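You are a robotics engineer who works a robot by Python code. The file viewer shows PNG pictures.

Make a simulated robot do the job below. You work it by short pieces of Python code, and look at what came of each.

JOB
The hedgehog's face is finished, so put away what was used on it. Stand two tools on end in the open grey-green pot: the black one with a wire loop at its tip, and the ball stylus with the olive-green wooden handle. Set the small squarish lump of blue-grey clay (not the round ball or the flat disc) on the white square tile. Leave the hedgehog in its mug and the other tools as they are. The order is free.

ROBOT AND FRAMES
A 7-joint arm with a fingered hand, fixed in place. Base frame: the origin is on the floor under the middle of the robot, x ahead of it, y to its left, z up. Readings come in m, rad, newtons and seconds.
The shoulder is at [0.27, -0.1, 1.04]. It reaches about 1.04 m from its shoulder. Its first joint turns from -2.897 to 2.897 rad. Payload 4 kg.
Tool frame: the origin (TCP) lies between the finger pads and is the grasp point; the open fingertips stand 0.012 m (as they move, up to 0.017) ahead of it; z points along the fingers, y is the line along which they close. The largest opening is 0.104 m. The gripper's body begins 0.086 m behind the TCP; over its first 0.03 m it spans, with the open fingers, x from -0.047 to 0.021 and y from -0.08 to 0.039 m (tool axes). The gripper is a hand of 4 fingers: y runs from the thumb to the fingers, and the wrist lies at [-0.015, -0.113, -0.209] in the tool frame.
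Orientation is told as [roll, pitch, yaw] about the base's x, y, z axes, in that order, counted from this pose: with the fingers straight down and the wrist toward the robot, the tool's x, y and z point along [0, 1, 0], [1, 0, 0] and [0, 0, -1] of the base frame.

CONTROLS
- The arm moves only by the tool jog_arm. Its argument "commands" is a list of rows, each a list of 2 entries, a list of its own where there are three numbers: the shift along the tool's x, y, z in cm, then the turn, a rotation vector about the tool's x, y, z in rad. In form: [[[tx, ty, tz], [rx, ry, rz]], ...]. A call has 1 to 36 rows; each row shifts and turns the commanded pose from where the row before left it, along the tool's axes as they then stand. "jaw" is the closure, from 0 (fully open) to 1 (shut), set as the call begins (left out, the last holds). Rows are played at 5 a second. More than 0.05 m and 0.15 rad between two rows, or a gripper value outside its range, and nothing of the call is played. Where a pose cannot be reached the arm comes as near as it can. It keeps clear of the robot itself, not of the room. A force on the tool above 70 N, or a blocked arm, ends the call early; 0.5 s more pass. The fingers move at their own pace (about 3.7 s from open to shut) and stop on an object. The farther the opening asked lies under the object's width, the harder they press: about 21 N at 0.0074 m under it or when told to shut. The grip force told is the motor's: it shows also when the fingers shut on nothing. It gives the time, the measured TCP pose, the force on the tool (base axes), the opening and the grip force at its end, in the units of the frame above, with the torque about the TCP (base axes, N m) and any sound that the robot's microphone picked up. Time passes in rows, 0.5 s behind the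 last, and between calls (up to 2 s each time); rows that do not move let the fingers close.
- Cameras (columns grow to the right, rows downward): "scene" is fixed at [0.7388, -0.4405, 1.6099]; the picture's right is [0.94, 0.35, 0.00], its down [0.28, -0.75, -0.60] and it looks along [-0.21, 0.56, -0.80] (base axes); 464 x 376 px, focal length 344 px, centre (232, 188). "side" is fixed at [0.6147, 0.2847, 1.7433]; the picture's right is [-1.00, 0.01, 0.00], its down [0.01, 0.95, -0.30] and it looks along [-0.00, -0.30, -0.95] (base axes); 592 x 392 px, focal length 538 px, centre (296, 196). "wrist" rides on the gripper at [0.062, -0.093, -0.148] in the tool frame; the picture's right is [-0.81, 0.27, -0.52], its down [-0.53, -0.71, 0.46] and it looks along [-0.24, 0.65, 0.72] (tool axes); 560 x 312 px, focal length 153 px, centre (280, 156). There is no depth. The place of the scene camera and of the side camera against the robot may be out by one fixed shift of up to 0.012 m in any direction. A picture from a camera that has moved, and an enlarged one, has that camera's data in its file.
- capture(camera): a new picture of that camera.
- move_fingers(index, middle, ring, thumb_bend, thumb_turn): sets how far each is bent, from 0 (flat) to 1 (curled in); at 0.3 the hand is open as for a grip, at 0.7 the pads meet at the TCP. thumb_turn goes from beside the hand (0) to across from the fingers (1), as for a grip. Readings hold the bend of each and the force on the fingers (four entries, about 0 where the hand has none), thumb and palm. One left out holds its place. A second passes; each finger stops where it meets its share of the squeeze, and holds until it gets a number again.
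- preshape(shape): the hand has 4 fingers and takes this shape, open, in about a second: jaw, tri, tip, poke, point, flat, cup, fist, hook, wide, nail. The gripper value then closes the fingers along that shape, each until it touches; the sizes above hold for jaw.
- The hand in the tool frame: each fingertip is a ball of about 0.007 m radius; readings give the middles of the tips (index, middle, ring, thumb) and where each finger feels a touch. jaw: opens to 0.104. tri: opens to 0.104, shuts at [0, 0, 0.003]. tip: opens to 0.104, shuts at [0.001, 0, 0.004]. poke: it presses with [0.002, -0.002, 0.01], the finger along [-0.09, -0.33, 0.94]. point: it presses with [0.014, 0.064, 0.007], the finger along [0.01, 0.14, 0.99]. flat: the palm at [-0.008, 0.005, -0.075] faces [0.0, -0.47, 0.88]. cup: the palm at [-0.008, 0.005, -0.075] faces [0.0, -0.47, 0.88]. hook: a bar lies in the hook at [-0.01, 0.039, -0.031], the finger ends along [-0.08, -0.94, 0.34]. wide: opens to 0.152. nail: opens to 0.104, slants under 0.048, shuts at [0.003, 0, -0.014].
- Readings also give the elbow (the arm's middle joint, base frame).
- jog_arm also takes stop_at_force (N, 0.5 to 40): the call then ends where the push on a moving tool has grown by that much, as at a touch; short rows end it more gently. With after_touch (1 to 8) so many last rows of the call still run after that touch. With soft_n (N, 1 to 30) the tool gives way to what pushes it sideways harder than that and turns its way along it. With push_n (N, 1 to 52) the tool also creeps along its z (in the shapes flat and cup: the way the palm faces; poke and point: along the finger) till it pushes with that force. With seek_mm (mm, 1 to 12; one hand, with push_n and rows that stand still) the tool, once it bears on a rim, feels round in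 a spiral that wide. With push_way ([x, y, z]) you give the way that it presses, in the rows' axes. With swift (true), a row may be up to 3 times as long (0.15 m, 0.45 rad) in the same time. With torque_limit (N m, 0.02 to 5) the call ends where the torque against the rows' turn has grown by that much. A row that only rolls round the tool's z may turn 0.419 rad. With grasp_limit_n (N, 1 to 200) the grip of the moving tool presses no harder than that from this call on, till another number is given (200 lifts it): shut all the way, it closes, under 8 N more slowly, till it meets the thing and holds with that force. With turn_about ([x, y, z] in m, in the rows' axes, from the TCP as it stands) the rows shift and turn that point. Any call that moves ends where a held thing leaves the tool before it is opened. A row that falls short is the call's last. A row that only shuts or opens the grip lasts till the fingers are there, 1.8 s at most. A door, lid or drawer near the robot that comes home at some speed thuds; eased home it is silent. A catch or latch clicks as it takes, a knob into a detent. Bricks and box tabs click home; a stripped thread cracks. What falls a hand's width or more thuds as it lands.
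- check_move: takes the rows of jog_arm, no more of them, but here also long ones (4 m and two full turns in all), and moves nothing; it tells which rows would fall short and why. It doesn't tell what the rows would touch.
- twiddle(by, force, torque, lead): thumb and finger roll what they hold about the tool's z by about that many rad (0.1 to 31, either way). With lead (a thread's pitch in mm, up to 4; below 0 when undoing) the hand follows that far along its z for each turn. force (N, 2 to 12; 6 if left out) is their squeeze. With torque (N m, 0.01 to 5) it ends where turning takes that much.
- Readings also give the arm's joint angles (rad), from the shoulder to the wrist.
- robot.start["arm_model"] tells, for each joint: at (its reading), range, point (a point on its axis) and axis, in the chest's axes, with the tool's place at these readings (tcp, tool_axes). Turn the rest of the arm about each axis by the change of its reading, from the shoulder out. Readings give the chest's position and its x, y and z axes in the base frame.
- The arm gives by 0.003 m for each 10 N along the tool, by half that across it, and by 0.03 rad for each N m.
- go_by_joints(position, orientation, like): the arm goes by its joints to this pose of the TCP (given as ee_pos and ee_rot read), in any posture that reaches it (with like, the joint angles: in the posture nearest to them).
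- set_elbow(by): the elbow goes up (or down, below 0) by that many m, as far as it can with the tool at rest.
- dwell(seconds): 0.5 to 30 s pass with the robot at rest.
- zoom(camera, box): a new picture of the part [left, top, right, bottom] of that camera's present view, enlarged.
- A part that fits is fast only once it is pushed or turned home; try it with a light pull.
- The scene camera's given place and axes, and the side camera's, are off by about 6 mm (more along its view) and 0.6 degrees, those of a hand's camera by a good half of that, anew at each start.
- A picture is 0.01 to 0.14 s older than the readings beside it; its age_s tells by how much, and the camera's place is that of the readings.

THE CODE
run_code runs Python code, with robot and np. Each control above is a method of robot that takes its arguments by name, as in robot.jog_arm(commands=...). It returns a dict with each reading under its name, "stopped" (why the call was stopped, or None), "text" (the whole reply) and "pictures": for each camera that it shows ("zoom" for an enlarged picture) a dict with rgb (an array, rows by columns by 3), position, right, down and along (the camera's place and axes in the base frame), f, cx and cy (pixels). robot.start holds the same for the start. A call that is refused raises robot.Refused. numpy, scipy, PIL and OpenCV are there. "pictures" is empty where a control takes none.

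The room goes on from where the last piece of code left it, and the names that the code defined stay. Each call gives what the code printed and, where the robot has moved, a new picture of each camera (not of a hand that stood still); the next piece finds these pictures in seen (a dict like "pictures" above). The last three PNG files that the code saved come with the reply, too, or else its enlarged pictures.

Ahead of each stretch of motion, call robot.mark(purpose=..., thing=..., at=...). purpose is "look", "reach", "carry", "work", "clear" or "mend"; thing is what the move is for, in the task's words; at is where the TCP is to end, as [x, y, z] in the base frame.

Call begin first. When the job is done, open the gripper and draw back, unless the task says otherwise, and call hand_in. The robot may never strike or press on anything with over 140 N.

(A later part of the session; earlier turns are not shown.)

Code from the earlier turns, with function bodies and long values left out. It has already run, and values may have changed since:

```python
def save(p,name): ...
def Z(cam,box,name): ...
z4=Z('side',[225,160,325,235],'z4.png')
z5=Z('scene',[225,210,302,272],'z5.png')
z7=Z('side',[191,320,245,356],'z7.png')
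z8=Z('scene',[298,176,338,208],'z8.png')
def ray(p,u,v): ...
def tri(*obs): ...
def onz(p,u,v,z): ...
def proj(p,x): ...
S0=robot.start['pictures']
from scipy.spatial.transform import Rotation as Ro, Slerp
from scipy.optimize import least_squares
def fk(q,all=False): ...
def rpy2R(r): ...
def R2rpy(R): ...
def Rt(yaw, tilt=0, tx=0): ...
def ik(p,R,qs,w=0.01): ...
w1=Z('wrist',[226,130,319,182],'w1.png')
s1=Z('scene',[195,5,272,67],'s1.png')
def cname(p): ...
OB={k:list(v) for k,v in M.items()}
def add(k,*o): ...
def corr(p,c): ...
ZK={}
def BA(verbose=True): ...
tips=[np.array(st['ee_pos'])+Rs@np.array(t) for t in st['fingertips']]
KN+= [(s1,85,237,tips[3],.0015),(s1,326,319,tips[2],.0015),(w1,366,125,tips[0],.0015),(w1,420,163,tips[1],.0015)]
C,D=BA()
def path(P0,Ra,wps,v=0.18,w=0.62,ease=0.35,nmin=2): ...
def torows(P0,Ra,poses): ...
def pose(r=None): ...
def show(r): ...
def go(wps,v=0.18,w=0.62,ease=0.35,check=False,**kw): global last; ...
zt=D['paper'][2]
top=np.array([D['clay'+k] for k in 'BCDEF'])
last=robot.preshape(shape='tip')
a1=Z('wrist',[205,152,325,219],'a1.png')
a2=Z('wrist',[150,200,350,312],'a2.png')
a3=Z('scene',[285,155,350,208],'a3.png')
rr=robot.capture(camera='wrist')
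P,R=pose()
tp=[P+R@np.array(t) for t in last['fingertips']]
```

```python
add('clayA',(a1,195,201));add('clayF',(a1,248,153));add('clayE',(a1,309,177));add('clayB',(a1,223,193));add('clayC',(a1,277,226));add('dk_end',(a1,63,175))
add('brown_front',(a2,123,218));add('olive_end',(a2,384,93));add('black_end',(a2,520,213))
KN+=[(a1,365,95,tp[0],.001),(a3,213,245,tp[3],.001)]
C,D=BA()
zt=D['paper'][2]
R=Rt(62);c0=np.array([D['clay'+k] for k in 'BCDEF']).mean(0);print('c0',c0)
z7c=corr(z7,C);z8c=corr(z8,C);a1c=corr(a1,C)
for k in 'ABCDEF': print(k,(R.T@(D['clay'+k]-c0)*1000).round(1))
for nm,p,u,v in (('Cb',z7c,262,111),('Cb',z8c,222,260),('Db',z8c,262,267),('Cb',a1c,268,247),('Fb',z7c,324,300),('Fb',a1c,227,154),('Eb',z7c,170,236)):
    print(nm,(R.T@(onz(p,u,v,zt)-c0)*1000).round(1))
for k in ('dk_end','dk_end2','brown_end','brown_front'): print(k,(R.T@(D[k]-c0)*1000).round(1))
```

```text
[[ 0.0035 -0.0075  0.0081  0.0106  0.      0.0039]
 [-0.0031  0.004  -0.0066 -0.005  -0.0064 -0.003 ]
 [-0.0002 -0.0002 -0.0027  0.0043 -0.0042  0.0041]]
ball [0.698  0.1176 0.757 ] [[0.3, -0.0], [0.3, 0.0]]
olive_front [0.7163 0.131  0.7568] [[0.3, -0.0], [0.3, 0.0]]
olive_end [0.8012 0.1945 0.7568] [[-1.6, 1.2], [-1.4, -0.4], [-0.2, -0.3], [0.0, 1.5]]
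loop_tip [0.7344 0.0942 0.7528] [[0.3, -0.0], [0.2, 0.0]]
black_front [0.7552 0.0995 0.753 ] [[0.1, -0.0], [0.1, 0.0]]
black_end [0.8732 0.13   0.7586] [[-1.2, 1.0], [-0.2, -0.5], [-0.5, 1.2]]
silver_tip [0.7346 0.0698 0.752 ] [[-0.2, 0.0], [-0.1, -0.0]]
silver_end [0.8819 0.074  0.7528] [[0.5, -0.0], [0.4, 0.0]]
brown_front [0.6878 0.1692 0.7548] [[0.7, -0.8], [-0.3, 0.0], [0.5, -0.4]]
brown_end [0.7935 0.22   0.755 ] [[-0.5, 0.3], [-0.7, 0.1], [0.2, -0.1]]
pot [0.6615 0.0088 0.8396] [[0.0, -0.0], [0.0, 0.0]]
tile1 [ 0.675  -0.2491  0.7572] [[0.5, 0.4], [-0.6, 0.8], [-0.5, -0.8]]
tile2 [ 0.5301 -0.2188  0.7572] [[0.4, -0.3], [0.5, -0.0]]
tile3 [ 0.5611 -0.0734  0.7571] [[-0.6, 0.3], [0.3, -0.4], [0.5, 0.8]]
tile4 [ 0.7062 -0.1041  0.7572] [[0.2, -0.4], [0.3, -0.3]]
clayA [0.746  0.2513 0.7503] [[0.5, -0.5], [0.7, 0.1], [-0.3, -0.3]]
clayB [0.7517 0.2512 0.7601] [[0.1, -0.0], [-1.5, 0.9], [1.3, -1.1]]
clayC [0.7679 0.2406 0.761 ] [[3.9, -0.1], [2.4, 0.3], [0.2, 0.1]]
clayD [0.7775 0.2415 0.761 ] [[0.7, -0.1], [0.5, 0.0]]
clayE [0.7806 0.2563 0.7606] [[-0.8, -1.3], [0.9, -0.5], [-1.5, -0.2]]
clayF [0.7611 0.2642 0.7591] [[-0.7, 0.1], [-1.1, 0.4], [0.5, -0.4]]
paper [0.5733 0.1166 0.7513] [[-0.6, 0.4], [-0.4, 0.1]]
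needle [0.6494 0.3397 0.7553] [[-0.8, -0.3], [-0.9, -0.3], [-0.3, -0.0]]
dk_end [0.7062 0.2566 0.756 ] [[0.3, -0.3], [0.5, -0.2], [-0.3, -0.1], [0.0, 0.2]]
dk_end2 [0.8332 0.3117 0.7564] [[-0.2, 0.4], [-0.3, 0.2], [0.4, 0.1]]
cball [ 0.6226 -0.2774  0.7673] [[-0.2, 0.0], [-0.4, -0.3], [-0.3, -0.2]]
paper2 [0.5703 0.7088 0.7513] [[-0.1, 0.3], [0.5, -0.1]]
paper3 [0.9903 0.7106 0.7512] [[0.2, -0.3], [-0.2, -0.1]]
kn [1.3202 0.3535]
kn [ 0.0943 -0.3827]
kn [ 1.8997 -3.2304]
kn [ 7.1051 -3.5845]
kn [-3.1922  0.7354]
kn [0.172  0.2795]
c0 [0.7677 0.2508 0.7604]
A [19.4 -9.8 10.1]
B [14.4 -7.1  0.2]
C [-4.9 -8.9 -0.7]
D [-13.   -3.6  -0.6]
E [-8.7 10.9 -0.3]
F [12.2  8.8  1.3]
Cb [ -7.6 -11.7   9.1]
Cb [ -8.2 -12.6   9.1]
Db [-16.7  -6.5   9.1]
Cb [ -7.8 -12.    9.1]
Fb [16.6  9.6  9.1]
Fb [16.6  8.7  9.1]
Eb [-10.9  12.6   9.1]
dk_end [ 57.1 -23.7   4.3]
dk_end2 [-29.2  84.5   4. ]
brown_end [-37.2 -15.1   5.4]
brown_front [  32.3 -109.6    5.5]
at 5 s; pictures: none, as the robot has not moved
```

```python
Pst,Rst=pose(robot.start)
def camB(p):
    B=np.array([p['right'],p['down'],p['along']]).T;U,_,Vt=np.linalg.svd(B);return U@Vt
mount=Rst.T@(S0['wrist']['position']-Pst);mR=Rst.T@camB(S0['wrist']);print(mount)
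def tcp_from(p):
    R=camB(p)@mR.T;return p['position']-R@mount,R
for p in (a1,seen['wrist'],rr['pictures']['wrist'])+((last['pictures']['wrist'],) if last['pictures'] else ()):
    a,b=tcp_from(p);print(a,R2rpy(b))
print(rr.keys())
print(fk(np.array(last['joint angles']))[0])
print(robot.check_move(commands=[[[0,0,0],[0,0,0]]])['text'],tp)
```

```text
[ 0.0632 -0.0935 -0.1474]
[0.7679 0.2476 0.8096] [ 0.0013 -0.0005  1.0849]
[0.7679 0.2476 0.8096] [ 0.0013 -0.0005  1.0849]
[0.7679 0.2476 0.8096] [ 0.0013 -0.0005  1.0849]
dict_keys(['stopped', 'text', 'taken', 'pictures'])
[0.7669 0.2472 0.8103]
every row is in reach
fingertips at the last pose, as now bent (base frame): [[0.779, 0.268, 0.802], [0.774, 0.239, 0.853], [0.786, 0.229, 0.861], [0.756, 0.225, 0.803]] [array([0.7772, 0.2671, 0.8027]), array([0.7722, 0.2389, 0.8537]), array([0.7852, 0.2279, 0.8621]), array([0.7545, 0.2242, 0.803 ])]
at 5 s; pictures: scene, wrist, side
```

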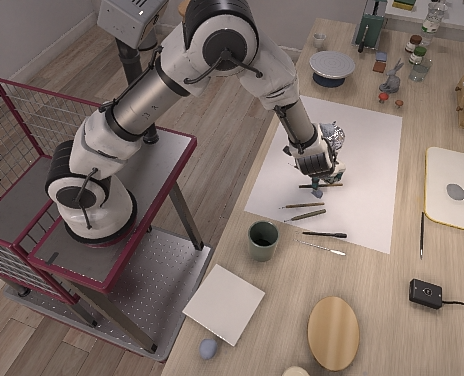

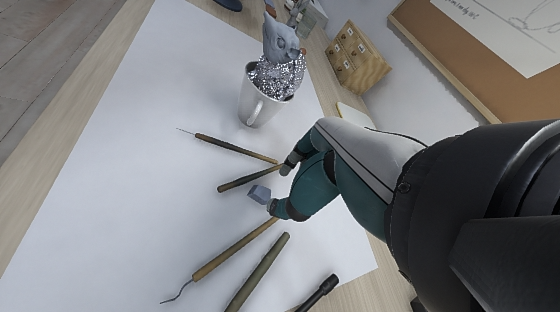

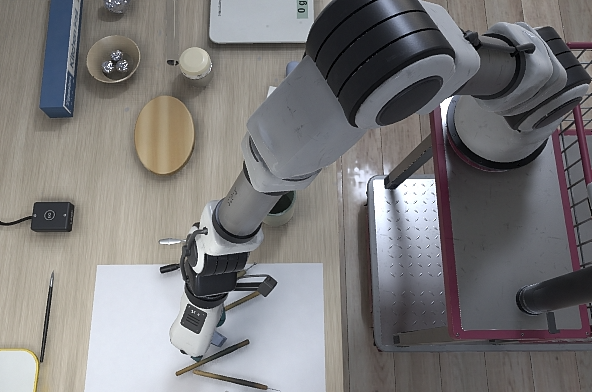

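```python
P=np.array([0.7672,0.2472,0.807]);R=Rt(62)
tgt=np.array([0.767,0.2517])
zs=[0.803,0.798,0.793,0.788,0.783,0.778,0.774,0.771,0.7685,0.7665,0.765,0.764,0.763,0.762,0.761,0.760,0.759]
poses=[]
for z in zs:
    s=min(1,(0.807-z)/0.025);poses.append((np.r_[P[:2]+(tgt-P[:2])*s,z],R))
rows=torows(P,R,poses)
last=robot.jog_arm(commands=rows,jaw=0.705,stop_at_force=2.5);print(last['text'])
b1=Z('wrist',[230,150,330,226],'b1.png');b2=Z('scene',[290,170,345,215],'b2.png')
```

```text
time: 8.9
ee_pos: [0.7679, 0.2514, 0.762]
ee_rot: [0.001, 0.003, 1.082]
ft_force: [0.2, 0.0, 1.6]
wrist_torque: [0.04, 0.01, -0.01]
gripper_width: 0.0296
grasp_force: 0.1
shape: tip
bend: [0.58, 0.93, 0.95, 0.59, 1.0]
finger forces: [1.1, 0.1, 0.0, 0.0, 0.0, 0.1]
fingertips: [[0.0, 0.0221, 0.0037], [-0.0089, -0.0039, -0.0467], [-0.0255, -0.0075, -0.0551], [0.0007, -0.024, 0.003]]
touch: [[0.0036, 0.0241, 0.0122], -, -, -]
joint angles: [-0.506, 0.806, -0.019, 1.934, -1.159, -0.386, 0.648]
elbow: [0.5618, 0.0619, 1.3052]
joints allow a turn about the tool's z of: [1.047, -4.363]
chest position: [0.2725, 0.0004, 1.0392]
chest axes: [[1.0, 0.0, -0.0018], [0.0, 1.0, 0.0], [0.0018, 0.0, 1.0]]
stopped in row 15: the force on the tool changed by as much as was asked; the commanded pose now lies on the row's line, as far along as the tool got
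at 9 s; pictures: scene, wrist, side, b1.png, b2.png
```

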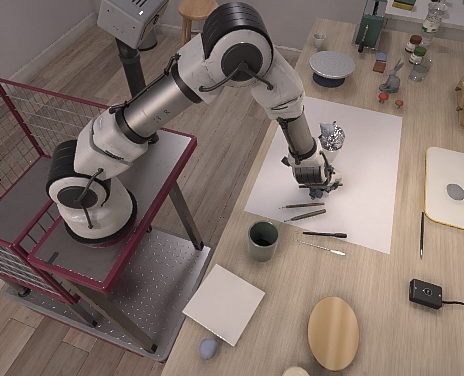

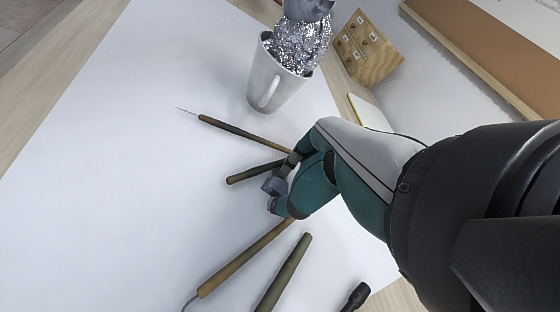

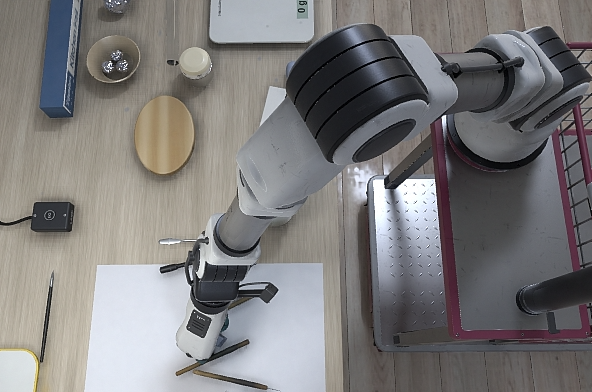

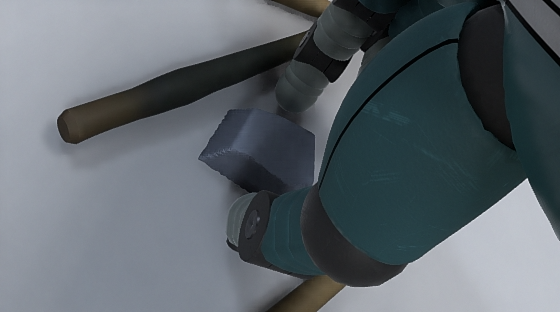

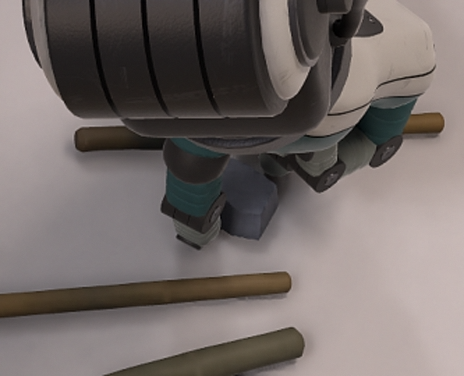

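```python
Z0=[[0,0,0],[0,0,0]]
last=robot.jog_arm(commands=[[[0,0,-0.05],[0,0,0]],Z0,Z0,Z0,Z0],jaw=1.0,grasp_limit_n=5);print(last['text'])
b1=Z('wrist',[230,150,330,226],'b1.png');b2=Z('scene',[290,170,345,215],'b2.png')
```

```text
time: 11.1
ee_pos: [0.7678, 0.2504, 0.7642]
ee_rot: [0.001, 0.003, 1.082]
ft_force: [0.2, -0.6, 3.0]
mean force: [0.05, -0.2, 2.73]
wrist_torque: [0.01, 0.01, 0.0]
gripper_width: 0.007
grasp_force: 4.2
shape: tip
bend: [0.64, 0.99, 1.0, 0.68, 1.0]
finger forces: [0.0, 0.0, 0.0, 0.1, 0.1, 0.0]
fingertips: [[0.0005, 0.013, 0.0044], [-0.008, -0.0026, -0.0562], [-0.0249, -0.0055, -0.0636], [0.0001, -0.0132, 0.0041]]
joint angles: [-0.504, 0.803, -0.017, 1.936, -1.164, -0.382, 0.653]
elbow: [0.5633, 0.0592, 1.3053]
joints allow a turn about the tool's z of: [1.047, -4.363]
chest position: [0.2724, 0.0003, 1.0392]
chest axes: [[1.0, 0.0, -0.0018], [0.0, 1.0, 0.0001], [0.0018, -0.0001, 1.0]]
at 11 s; pictures: scene, wrist, side, b1.png, b2.png
```

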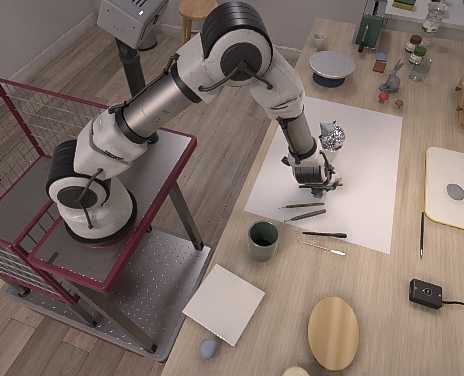

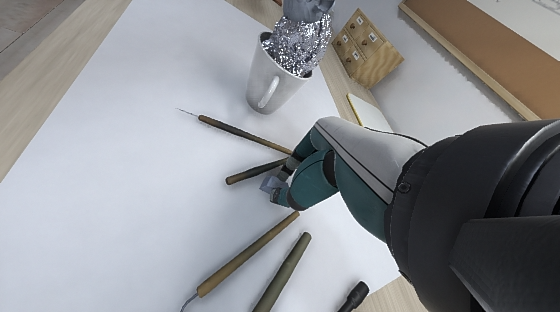

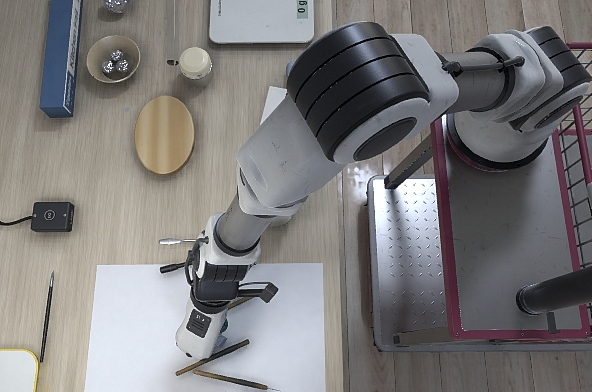

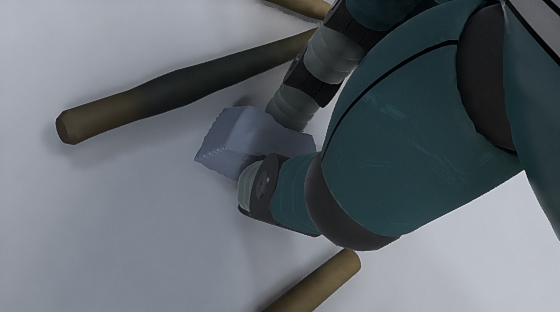

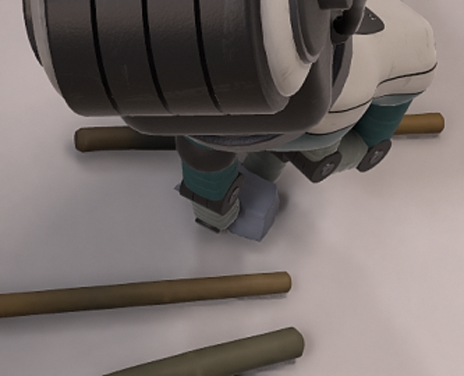

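```python
last=robot.dwell(seconds=0.5);print(last['text'])
b1=Z('wrist',[250,160,320,210],'b1.png');b2=Z('scene',[302,180,332,204],'b2.png');b3=Z('side',[185,315,245,365],'b3.png')
```

```text
time: 11.6
ee_pos: [0.7678, 0.2504, 0.7642]
ee_rot: [0.001, 0.003, 1.082]
ft_force: [0.4, 0.4, 2.7]
mean force: [0.16, -0.31, 2.66]
wrist_torque: [-0.01, -0.02, 0.02]
gripper_width: 0.0069
grasp_force: 5.2
shape: tip
bend: [0.64, 0.99, 1.0, 0.68, 1.0]
finger forces: [0.0, 0.1, 0.1, 0.0, 0.0, 0.1]
fingertips: [[0.0005, 0.013, 0.0044], [-0.008, -0.0026, -0.0562], [-0.0249, -0.0051, -0.0638], [0.0001, -0.0132, 0.0041]]
joint angles: [-0.504, 0.803, -0.017, 1.936, -1.164, -0.382, 0.653]
elbow: [0.5633, 0.0592, 1.3053]
chest position: [0.2724, 0.0003, 1.0392]
chest axes: [[1.0, 0.0, -0.0018], [0.0, 1.0, 0.0001], [0.0018, -0.0001, 1.0]]
at 12 s; pictures: scene, wrist, side, b1.png, b2.png, b3.png
```

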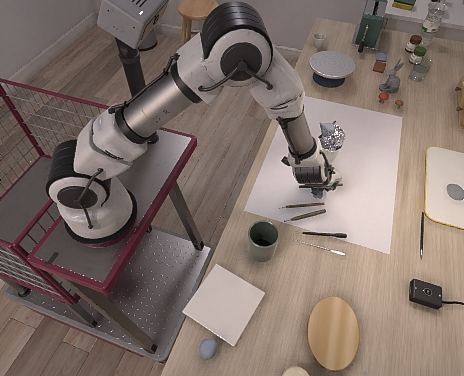

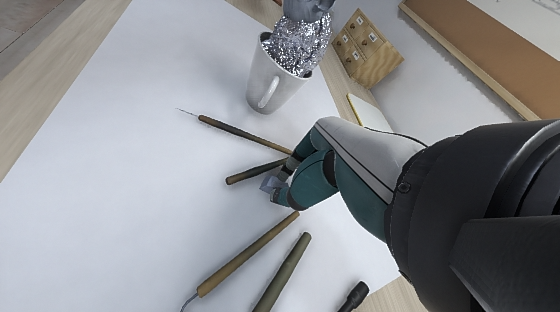

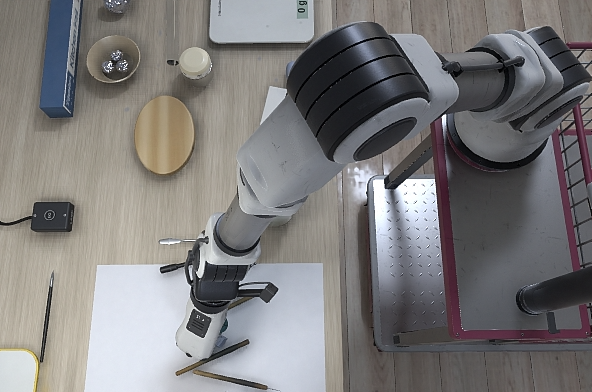

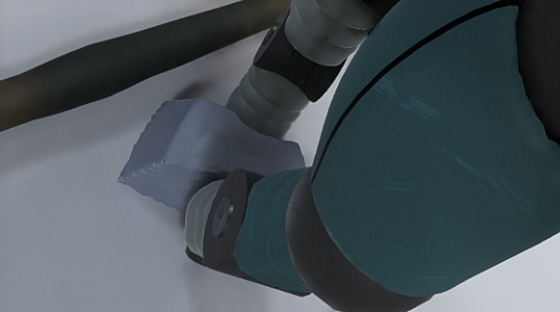

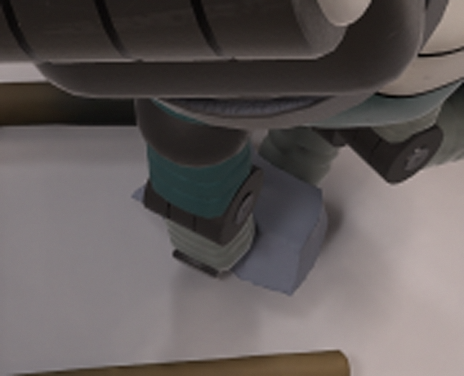

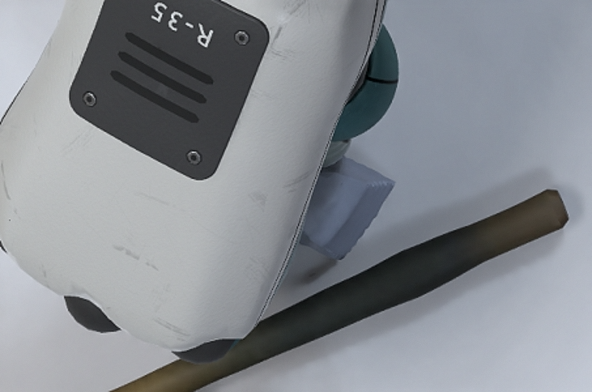

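```python
tile=np.mean([D['tile%d'%i] for i in (1,2,3,4)],0);print(tile)
robot.mark(purpose='carry',thing='small squarish lump of blue-grey clay',at=[float(tile[0]),float(tile[1]),0.770])
last=robot.jog_arm(commands=[[[0,0,-d],[0,0,0]] for d in (0.3,0.5,0.7,0.8,0.8)]);print(last['text'])
b1=Z('wrist',[240,155,330,225],'b1.png');b2=Z('scene',[297,170,342,206],'b2.png');b3=Z('side',[185,315,245,365],'b3.png')
```

```text
[ 0.6181 -0.1614  0.7572]
time: 13.0
ee_pos: [0.7667, 0.2513, 0.7941]
ee_rot: [-0.002, 0.0, 1.08]
ft_force: [0.2, -0.5, 0.1]
wrist_torque: [0.0, 0.0, 0.01]
gripper_width: 0.0066
grasp_force: 5.1
shape: tip
bend: [0.65, 0.99, 1.0, 0.68, 1.0]
finger forces: [0.1, 0.0, 0.1, 0.1, 0.1, 0.1]
fingertips: [[0.0013, 0.0116, 0.0031], [-0.008, -0.0026, -0.0562], [-0.0249, -0.0051, -0.0638], [-0.0006, -0.0117, 0.0037]]
joint angles: [-0.468, 0.742, 0.031, 1.946, -1.279, -0.337, 0.759]
elbow: [0.5522, 0.0442, 1.3278]
joints allow a turn about the tool's z of: [0.873, -4.189]
chest position: [0.2725, 0.0004, 1.0392]
chest axes: [[1.0, 0.0, -0.0018], [0.0, 1.0, 0.0], [0.0018, 0.0, 1.0]]
at 13 s; pictures: scene, wrist, side, b1.png, b2.png, b3.png
```

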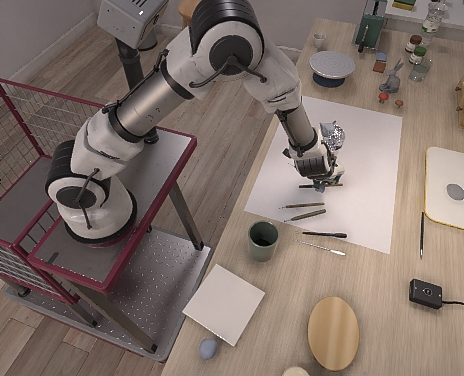

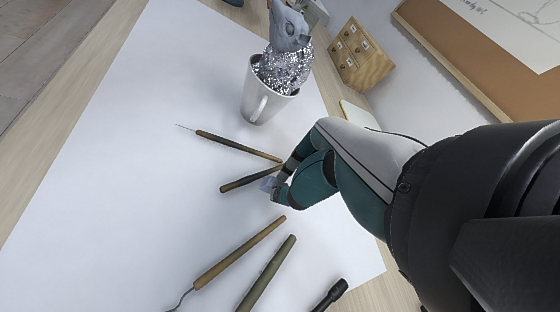

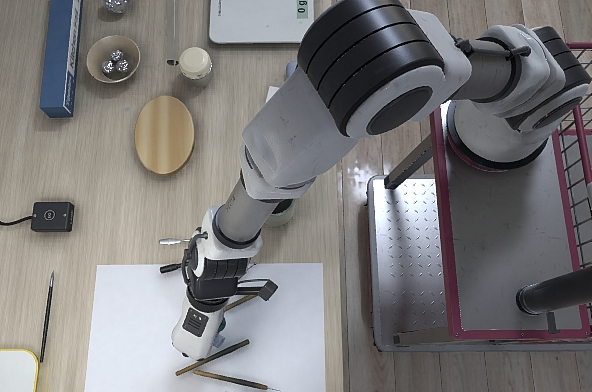

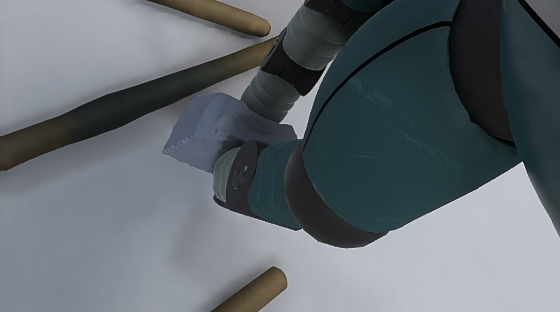

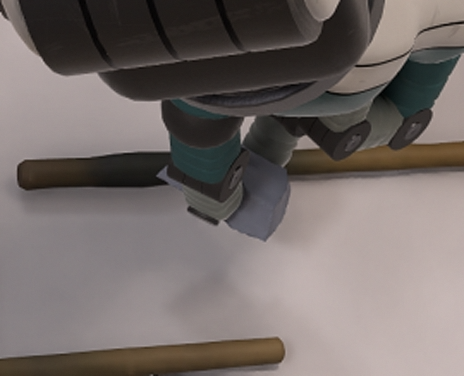

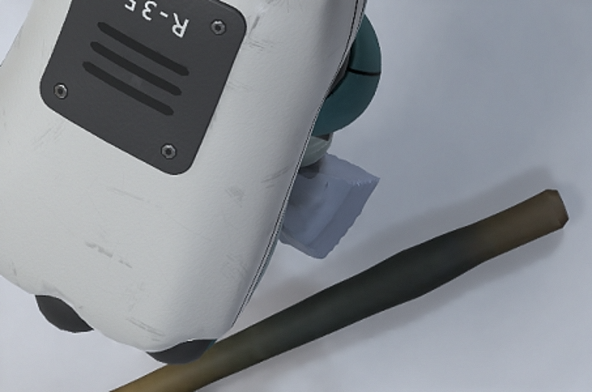

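```python
def go(wps,v=0.18,w=0.62,ease=0.35,check=False,start=None,**kw):
    global last
    P,R=start or pose();rows=torows(P,R,path(P,R,wps,v,w,ease))
    t=robot.check_move(commands=rows)['text']
    if check or not t.startswith('every row is in reach'): print(len(rows),t);return
    last=robot.jog_arm(commands=rows,**kw);print(last['text']);return last
r=go([([0.76,0.21,0.86],Rt(62)),([0.725,-0.02,0.875],Rt(60)),([0.63,-0.155,0.83],Rt(58)),([0.622,-0.163,0.783],Rt(58))],v=0.18,start=(np.array([0.7672,0.2513,0.794]),Rt(62)))
b1=Z('wrist',[240,155,330,225],'b1.png')
```

```text
time: 17.7
ee_pos: [0.6218, -0.1622, 0.7841]
ee_rot: [0.001, 0.005, 1.011]
ft_force: [0.1, 0.6, -0.8]
wrist_torque: [0.01, 0.0, 0.02]
gripper_width: 0.0065
grasp_force: 5.1
shape: tip
bend: [0.65, 0.99, 1.0, 0.68, 1.0]
finger forces: [0.0, 0.1, 0.0, 0.0, 0.0, 0.0]
fingertips: [[0.0013, 0.0116, 0.0031], [-0.008, -0.0026, -0.0562], [-0.0249, -0.0051, -0.0638], [0.0003, -0.0108, 0.0024]]
joint angles: [0.265, 0.62, -0.262, 2.454, -1.583, -0.789, 0.134]
elbow: [0.5367, -0.1821, 1.3611]
joints allow a turn about the tool's z of: [0.349, -4.014]
chest position: [0.2714, -0.0013, 1.0391]
chest axes: [[1.0, 0.0, -0.0017], [0.0, 1.0, 0.0011], [0.0017, -0.0011, 1.0]]
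at 18 s; pictures: scene, wrist, side, b1.png
```

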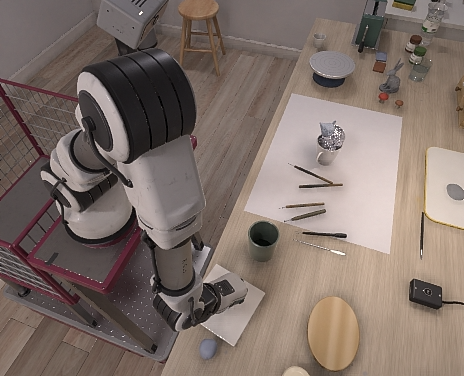

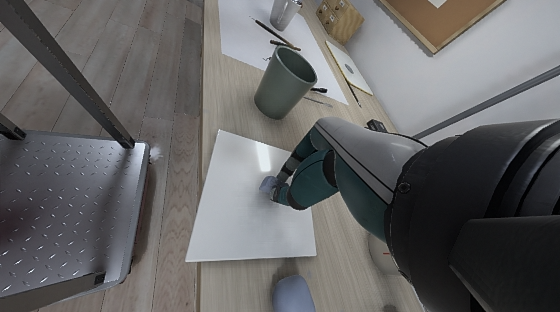

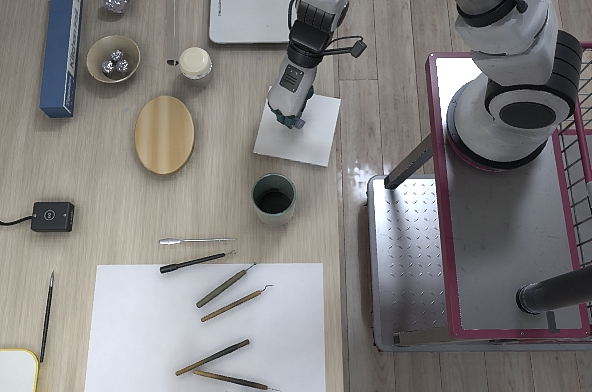

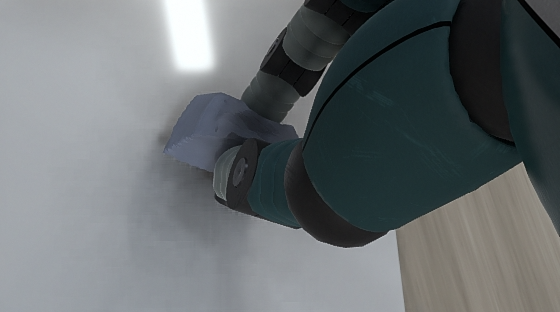

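```python
c1=Z('wrist',[225,38,375,122],'c1.png')
last=robot.jog_arm(commands=[[[0,0,d],[0,0,0]] for d in (0.3,0.4,0.3,0.2,0.1,0.1,0.1,0.08)],stop_at_force=1.6);print(last['text'])
b1=Z('wrist',[240,155,330,225],'b1.png');b3=Z('side',[260,95,330,145],'b3.png')
```

```text
time: 19.3
ee_pos: [0.6212, -0.1622, 0.771]
ee_rot: [0.001, 0.005, 1.011]
ft_force: [0.9, -0.1, 1.1]
wrist_torque: [0.02, 0.01, 0.0]
gripper_width: 0.0066
grasp_force: 4.8
shape: tip
bend: [0.65, 0.99, 1.0, 0.68, 1.0]
finger forces: [0.0, 0.0, 0.0, 0.0, 0.0, 0.1]
fingertips: [[0.0013, 0.0116, 0.0031], [-0.008, -0.0026, -0.0562], [-0.0249, -0.0051, -0.0638], [0.0003, -0.0108, 0.0024]]
joint angles: [0.271, 0.656, -0.253, 2.449, -1.548, -0.791, 0.094]
elbow: [0.5485, -0.1889, 1.349]
joints allow a turn about the tool's z of: [0.349, -4.014]
chest position: [0.2714, -0.0013, 1.0391]
chest axes: [[1.0, 0.0, -0.0017], [0.0, 1.0, 0.0012], [0.0017, -0.0012, 1.0]]
stopped in row 5: the force on the tool changed by as much as was asked; the commanded pose now lies on the row's line, as far along as the tool got
at 19 s; pictures: scene, wrist, side, c1.png, b1.png, b3.png
```

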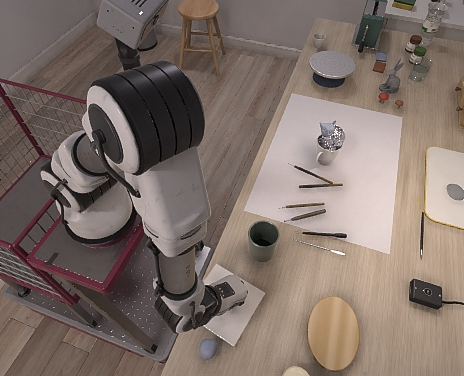

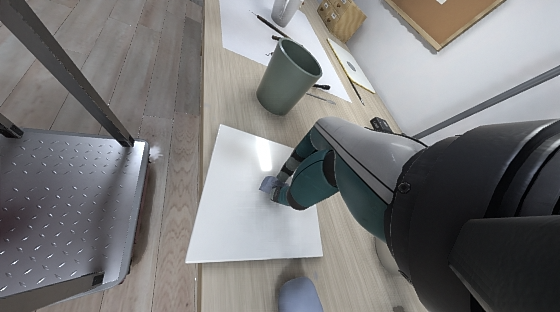

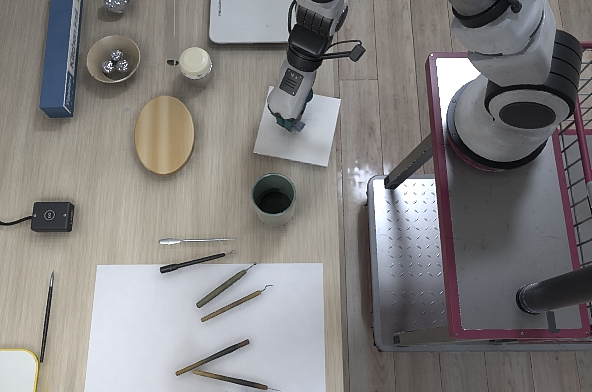

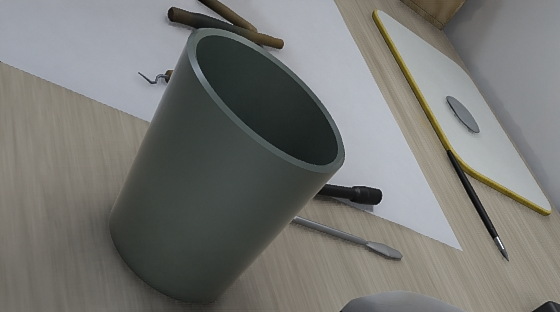

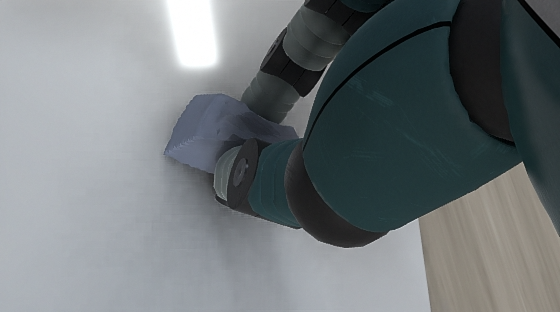

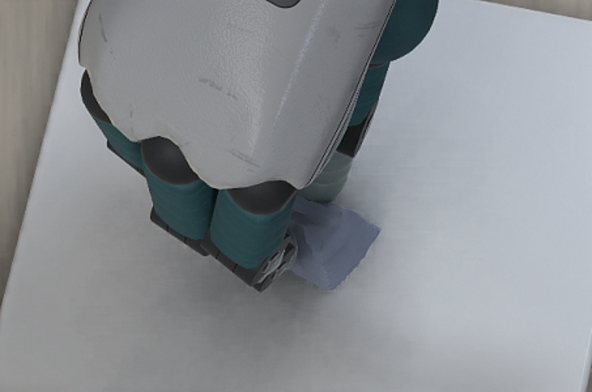

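```python
robot.mark(purpose='clear',thing='small squarish lump of blue-grey clay',at=[0.621,-0.162,0.831])
last=robot.jog_arm(commands=[Z0]*5+[[[0,0,-d],[0,0,0]] for d in (0.4,0.9,1.5,1.6,1.1,0.5)],jaw=0.58);print(last['text'])
b1=Z('wrist',[205,155,330,225],'b1.png');b3=Z('side',[260,95,330,145],'b3.png')
```

```text
time: 22.8
ee_pos: [0.6208, -0.1609, 0.832]
ee_rot: [0.001, 0.005, 1.011]
ft_force: [0.2, -0.5, -0.3]
wrist_torque: [-0.01, 0.03, -0.02]
gripper_width: 0.0422
grasp_force: 0.0
shape: tip
bend: [0.53, 0.93, 0.95, 0.53, 1.0]
finger forces: [0.0, 0.1, 0.0, 0.0, 0.0, 0.0]
fingertips: [[-0.0005, 0.0289, 0.0038], [-0.0077, -0.004, -0.0465], [-0.0248, -0.0069, -0.056], [0.0003, -0.0308, 0.0028]]
joint angles: [0.244, 0.478, -0.284, 2.464, -1.735, -0.784, 0.318]
elbow: [0.491, -0.1647, 1.3991]
joints allow a turn about the tool's z of: [0.175, -3.84]
chest position: [0.2713, -0.0012, 1.0391]
chest axes: [[1.0, 0.0, -0.0017], [0.0, 1.0, 0.0011], [0.0017, -0.0011, 1.0]]
at 23 s; pictures: scene, wrist, side, b1.png, b3.png
```

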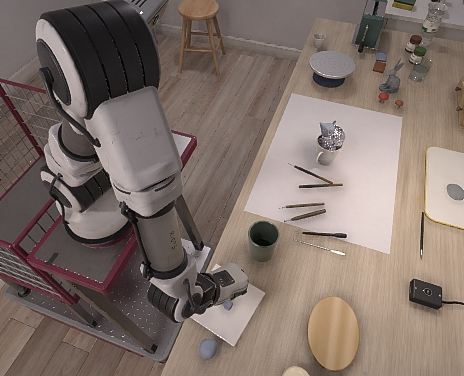

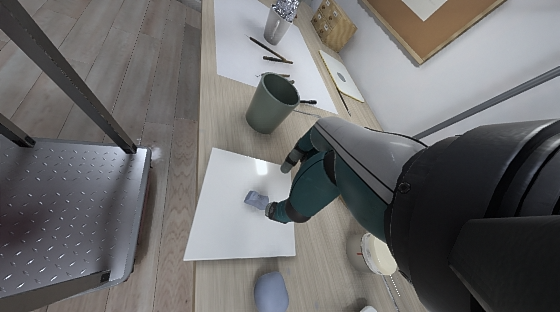

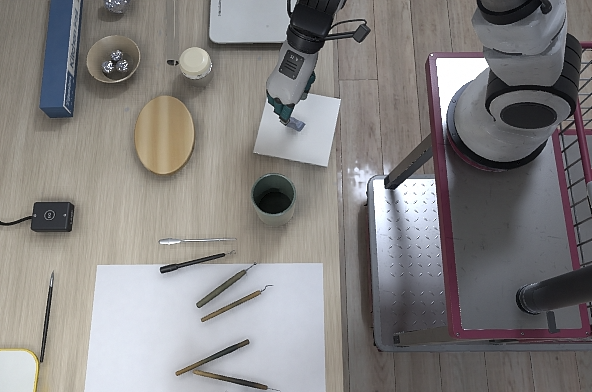

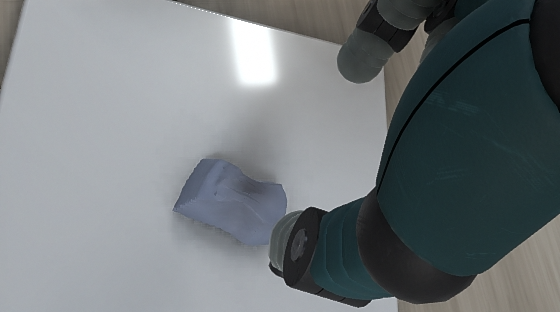

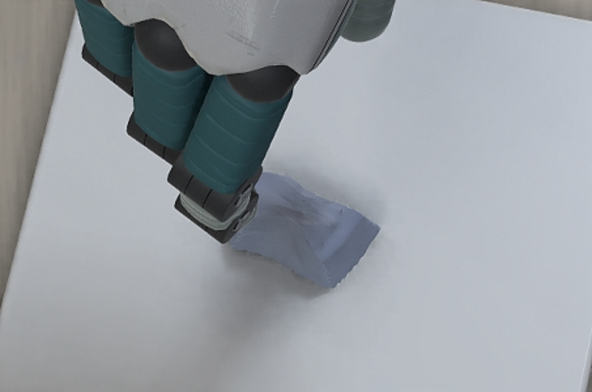

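```python
ZK['paper']=(0.7503,0.0005)
add('black_end',(c1,380,197));add('silver_end',(c1,401,257));add('dk_end',(c1,170,14));add('dk_end2',(c1,282,44))
C,D=BA(False)
for k in ('ball','olive_front','olive_end','loop_tip','black_front','black_end','pot','paper','silver_tip','silver_end'): print(k,D[k],[np.round(proj(corr(p,C),D[k])-[u,v],1).tolist() for p,u,v in OB[k]])
rim_o=[(z4,170,180),(z4,407,180),(z4,288,67),(z4,288,293),(z5,139,143),(z5,329,150),(z5,232,64),(z5,235,230),(c1,188,47),(c1,344,150),(c1,207,28),(c1,322,173)]
rim_i=[(z4,181,180),(z4,395,180),(z4,288,78),(z4,288,282),(z5,149,143),(z5,320,150),(z5,232,72),(z5,235,221)]
def f(x):
    return [np.linalg.norm(onz(corr(p,C),u,v,x[2]-dz)[:2]-x[:2])-r for L,r,dz in((rim_o,x[3],.001),(rim_i,x[4],0)) for p,u,v in L]
s=least_squares(f,[.66,.009,.839,.04,.036]);print(s.x,s.fun.round(4));pot=s.x[:3]
for z in (.752,.756,.76,.765,.77): print(z,np.linalg.norm(onz(corr(z4,C),298,167,z)[:2]-pot[:2]),np.linalg.norm(onz(corr(z5,C),222,178,z)[:2]-pot[:2]),np.linalg.norm(onz(corr(z4,C),215,225,z)[:2]-pot[:2]))
h=D['olive_end']-D['olive_front'];h[2]=0;h/=np.linalg.norm(h);yo=np.degrees(np.arctan2(h[1],h[0]))-90
go_=D['olive_end']-0.084*h;print(h,yo,go_)
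go([([0.66,-0.11,0.895],Rt(40)),([0.73,0.06,0.895],Rt(-25)),([go_[0],go_[1],0.84],Rt(yo)),([go_[0],go_[1],0.79],Rt(yo))],check=True)
```

```text
ball [0.6977 0.118  0.7568] [[0.3, -0.0], [0.2, 0.0]]
olive_front [0.7161 0.1314 0.7566] [[0.3, -0.0], [0.3, 0.0]]
olive_end [0.801  0.1948 0.7566] [[-1.6, 1.2], [-1.4, -0.4], [-0.1, -0.5], [-0.1, 1.5]]
loop_tip [0.7341 0.0946 0.7526] [[0.2, -0.0], [0.2, 0.0]]
black_front [0.7549 0.0999 0.7528] [[0.1, -0.0], [0.1, 0.0]]
black_end [0.8729 0.1303 0.759 ] [[-1.7, 0.6], [0.0, -1.1], [0.2, 1.4], [-2.1, 0.1]]
pot [0.6613 0.0093 0.8395] [[0.1, -0.0], [0.1, 0.0]]
paper [0.5731 0.1173 0.7504] [[-0.6, 0.6], [-0.5, 0.3]]
silver_tip [0.7344 0.0702 0.7518] [[-0.2, 0.0], [-0.2, -0.0]]
silver_end [0.8815 0.0745 0.7521] [[0.7, 0.7], [0.1, 0.2], [0.8, 0.3]]
[0.6609 0.0096 0.8414 0.04   0.036 ] [ 0.0002 -0.0002  0.0004 -0.0005 -0.      0.0002  0.0003 -0.0002  0.0004 -0.0009  0.0005 -0.0002  0.0004 -0.0002  0.0001 -0.0001 -0.0002  0.0003 -0.0004
  0.0002]
0.752 0.03236758227714898 0.03302001360205134 0.03289079214783435
0.756 0.03110513165350796 0.030800138715147123 0.032264903154233145
0.76 0.029843376775674224 0.028581776377383742 0.031672610912604725
0.765 0.028267303500604784 0.02581154457852671 0.0309824161520301
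0.77 0.026692680819398226 0.023045353862402595 0.03035150171650536
[0.8013 0.5982 0.    ] -53.258647494079035 [0.7337 0.1445 0.7566]
21 every row is in reach
fingertips at the last pose, as now bent (base frame): [[0.752, 0.12, 0.787], [0.726, 0.141, 0.838], [0.71, 0.133, 0.847], [0.717, 0.167, 0.788]]
at 23 s; pictures: scene, wrist, side
```

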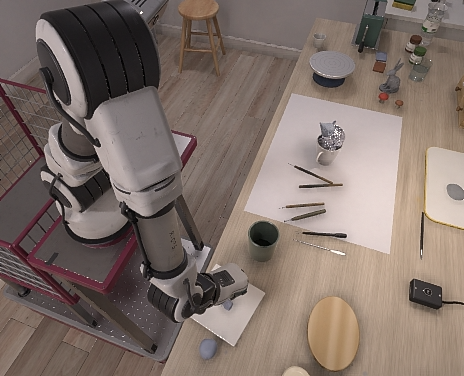

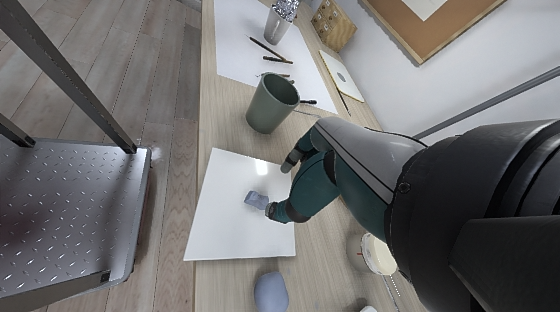

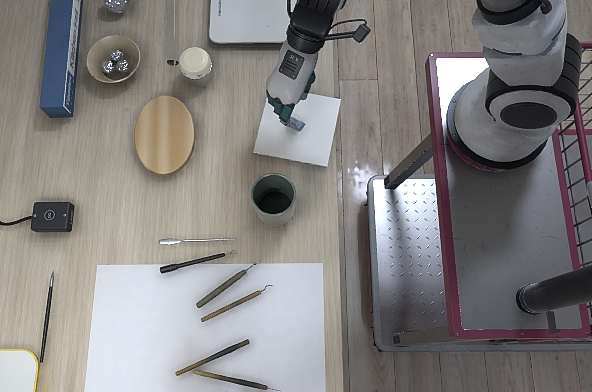

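```python
g=go_-0.003*h
robot.mark(purpose='reach',thing='ball stylus with the olive-green wooden handle',at=[float(g[0]),float(g[1]),0.750])
last=robot.preshape(shape='nail');print(last['text'])
r=go([([0.66,-0.11,0.895],Rt(40)),([0.73,0.06,0.895],Rt(-25)),([g[0],g[1],0.84],Rt(yo)),([g[0],g[1],0.782],Rt(yo))],jaw=0.75)
d1=Z('wrist',[190,140,350,230],'d1.png');d2=Z('scene',[270,180,340,237],'d2.png');d3=Z('side',[180,245,280,312],'d3.png')
```

```text
time: 23.7
ee_pos: [0.6209, -0.161, 0.8319]
ee_rot: [0.001, 0.005, 1.011]
ft_force: [-0.2, -0.2, 0.2]
wrist_torque: [-0.02, -0.01, 0.02]
gripper_width: 0.0917
grasp_force: 0.0
shape: nail
bend: [0.31, 0.93, 0.95, 0.34, 0.97]
finger forces: [0.0, 0.0, 0.0, 0.0, 0.1, 0.0]
fingertips: [[0.0005, 0.059, 0.0024], [-0.0077, -0.004, -0.0465], [-0.0248, -0.0069, -0.056], [0.0005, -0.0582, 0.0021]]
joint angles: [0.244, 0.48, -0.284, 2.464, -1.735, -0.784, 0.316]
elbow: [0.491, -0.1647, 1.3991]
chest position: [0.2713, -0.0013, 1.0391]
chest axes: [[1.0, 0.0, -0.0017], [0.0, 1.0, 0.0011], [0.0017, -0.0011, 1.0]]
time: 30.7
ee_pos: [0.7328, 0.1395, 0.7824]
ee_rot: [0.001, 0.001, -0.925]
ft_force: [0.2, 0.3, 0.4]
wrist_torque: [0.03, -0.01, -0.01]
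gripper_width: 0.0266
grasp_force: 0.0
shape: nail
bend: [0.71, 0.93, 0.95, 0.5, 1.0]
finger forces: [0.0, 0.1, 0.0, 0.0, 0.1, 0.0]
fingertips: [[0.0019, 0.0199, -0.0141], [-0.0093, -0.0033, -0.0471], [-0.0246, -0.0068, -0.0548], [0.0034, -0.0215, -0.0148]]
joint angles: [-0.92, 0.763, -0.272, 2.005, 2.286, -0.627, -0.737]
elbow: [0.4722, 0.1482, 1.3203]
joints allow a turn about the tool's z of: [4.538, -0.349]
chest position: [0.272, 0.0004, 1.0388]
chest axes: [[1.0, 0.0, -0.0017], [0.0, 1.0, -0.0002], [0.0017, 0.0002, 1.0]]
at 31 s; pictures: scene, wrist, side, d1.png, d2.png, d3.png
```

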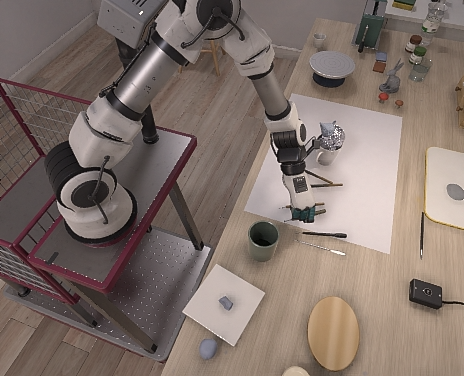

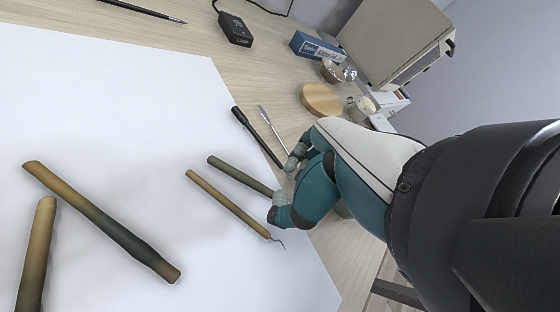

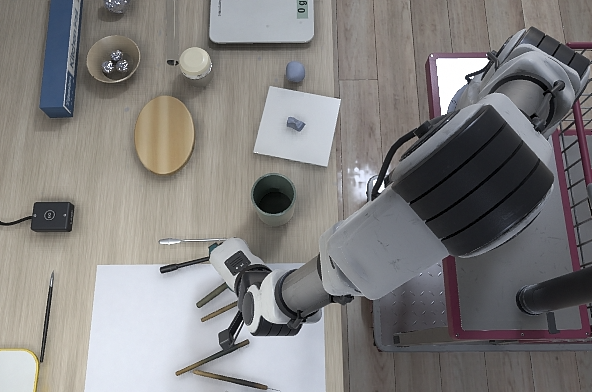

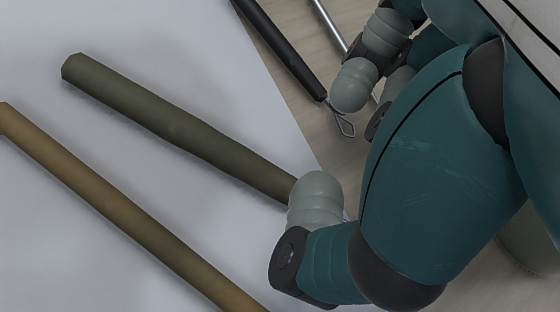

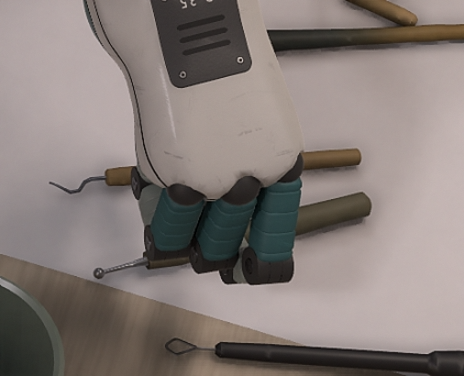

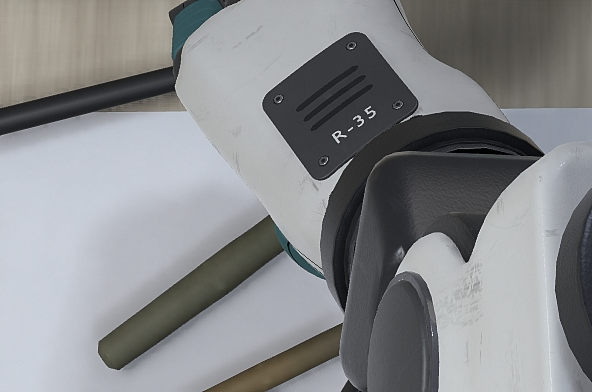

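```python
import re,ast
def cur():
    t=robot.check_move(commands=[Z0])['text']
    T=np.array(ast.literal_eval(re.search(r'\(base frame\): (\[\[.*\]\])',t).group(1)))
    P,R=pose();P2=(T-np.array(last['fingertips'])@R.T).mean(0)
    return P,P2,R
P,P2,R=cur();print(P,P2)
mount0=np.array([0.062,-0.093,-0.148])
print('from cam',d1['position']-R@mount0)
d1c=corr(d1,C)
for k in ('olive_end','black_front','loop_tip'): print(k,proj(d1c,D[k]))
for PP in (P,P2):
    print([proj(d1c,PP+R@np.array(last['fingertips'][i])).round() for i in (0,3)])
    print([(R.T@(onz(d1c,u,v,0.7566)-PP)*1000).round(1) for u,v in ((70,66),(178,127),(288,189))], (R.T@(go_-PP)*1000).round(1))
```

```text
[0.7328 0.1395 0.7824] [0.7315 0.1413 0.7831]
from cam [0.7321 0.1413 0.7842]
olive_end [67.9418 63.0997]
black_front [320.0581  99.5475]
loop_tip [350.5075 136.2357]
[array([347.,  93.]), array([312., 192.])]
[array([86.6, -3.7, 25.9]), array([44. , -3.5, 25.8]), array([-4.4, -3.3, 25.8])] [ 3.7 -3.5 25.9]
[array([346.,  97.]), array([311., 198.])]
[array([86.6, -1.5, 26.5]), array([44. , -1.3, 26.5]), array([-4.5, -1.1, 26.5])] [ 3.7 -1.3 26.5]
at 31 s; pictures: scene, wrist, side
```

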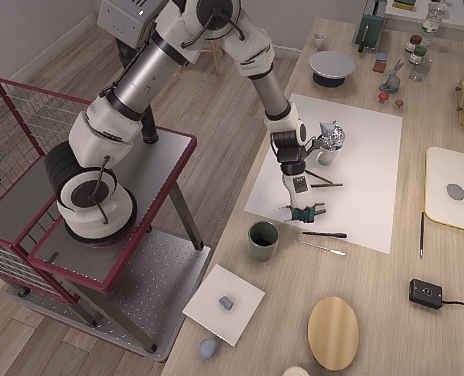

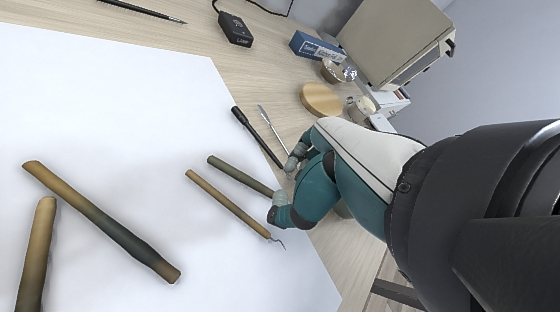

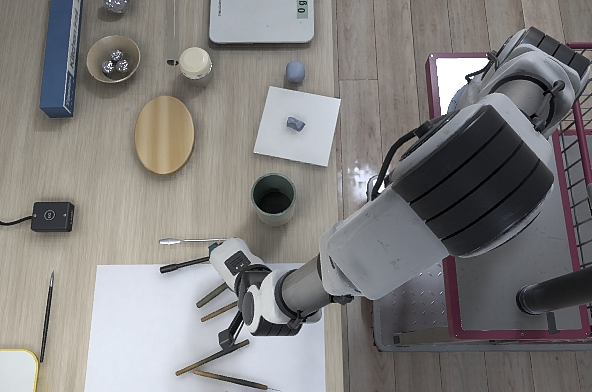

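```python
last=robot.jog_arm(commands=[[[0.02,-0.03,0.5],[0,0,0]],[[0.02,-0.04,1.0],[0,0,0]],[[0,-0.03,1.0],[0,0,0]],[[0,0,0.5],[0,0,0]],[[0,0,0.2],[0,0,0]]],stop_at_force=4);print(last['text'])
if not last['stopped']:
    last=robot.jog_arm(commands=[Z0]*4,push_n=3);print(last['text'])
d1=Z('wrist',[220,140,340,230],'d1.png');d2=Z('scene',[270,180,340,237],'d2.png')
```

```text
time: 32.5
ee_pos: [0.7329, 0.142, 0.7508]
ee_rot: [0.001, 0.001, -0.925]
ft_force: [-0.5, 0.6, -0.3]
wrist_torque: [0.01, 0.03, 0.0]
gripper_width: 0.0266
grasp_force: 0.0
shape: nail
bend: [0.71, 0.93, 0.95, 0.5, 1.0]
finger forces: [0.1, 0.0, 0.0, 0.0, 0.0, 0.0]
fingertips: [[0.0019, 0.0199, -0.0141], [-0.0093, -0.0033, -0.0471], [-0.0246, -0.0068, -0.0548], [0.0034, -0.0215, -0.0148]]
joint angles: [-0.939, 0.838, -0.295, 1.988, 2.279, -0.578, -0.696]
elbow: [0.4809, 0.168, 1.2939]
joints allow a turn about the tool's z of: [4.538, -0.349]
chest position: [0.272, 0.0005, 1.0387]
chest axes: [[1.0, 0.0, -0.0017], [0.0, 1.0, -0.0003], [0.0017, 0.0003, 1.0]]
time: 33.6
ee_pos: [0.7329, 0.143, 0.7476]
ee_rot: [0.0, 0.001, -0.925]
ft_force: [0.4, -0.8, 1.1]
mean force: [0.04, 0.02, 0.18]
wrist_torque: [0.09, 0.03, 0.01]
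gripper_width: 0.0266
grasp_force: 0.0
shape: nail
bend: [0.71, 0.93, 0.95, 0.5, 1.0]
finger forces: [0.1, 0.1, 0.0, 0.0, 1.3, 0.1]
fingertips: [[0.0019, 0.0199, -0.0141], [-0.0093, -0.0033, -0.0471], [-0.0246, -0.0068, -0.0548], [0.0034, -0.0215, -0.0148]]
touch: [-, -, -, [0.0011, -0.0431, -0.011]]
joint angles: [-0.939, 0.846, -0.295, 1.984, 2.276, -0.571, -0.689]
elbow: [0.4826, 0.1677, 1.291]
joints allow a turn about the tool's z of: [4.538, -0.349]
chest position: [0.272, 0.0005, 1.0388]
chest axes: [[1.0, 0.0, -0.0017], [0.0, 1.0, -0.0003], [0.0017, 0.0003, 1.0]]
at 34 s; pictures: scene, wrist, side, d1.png, d2.png
```

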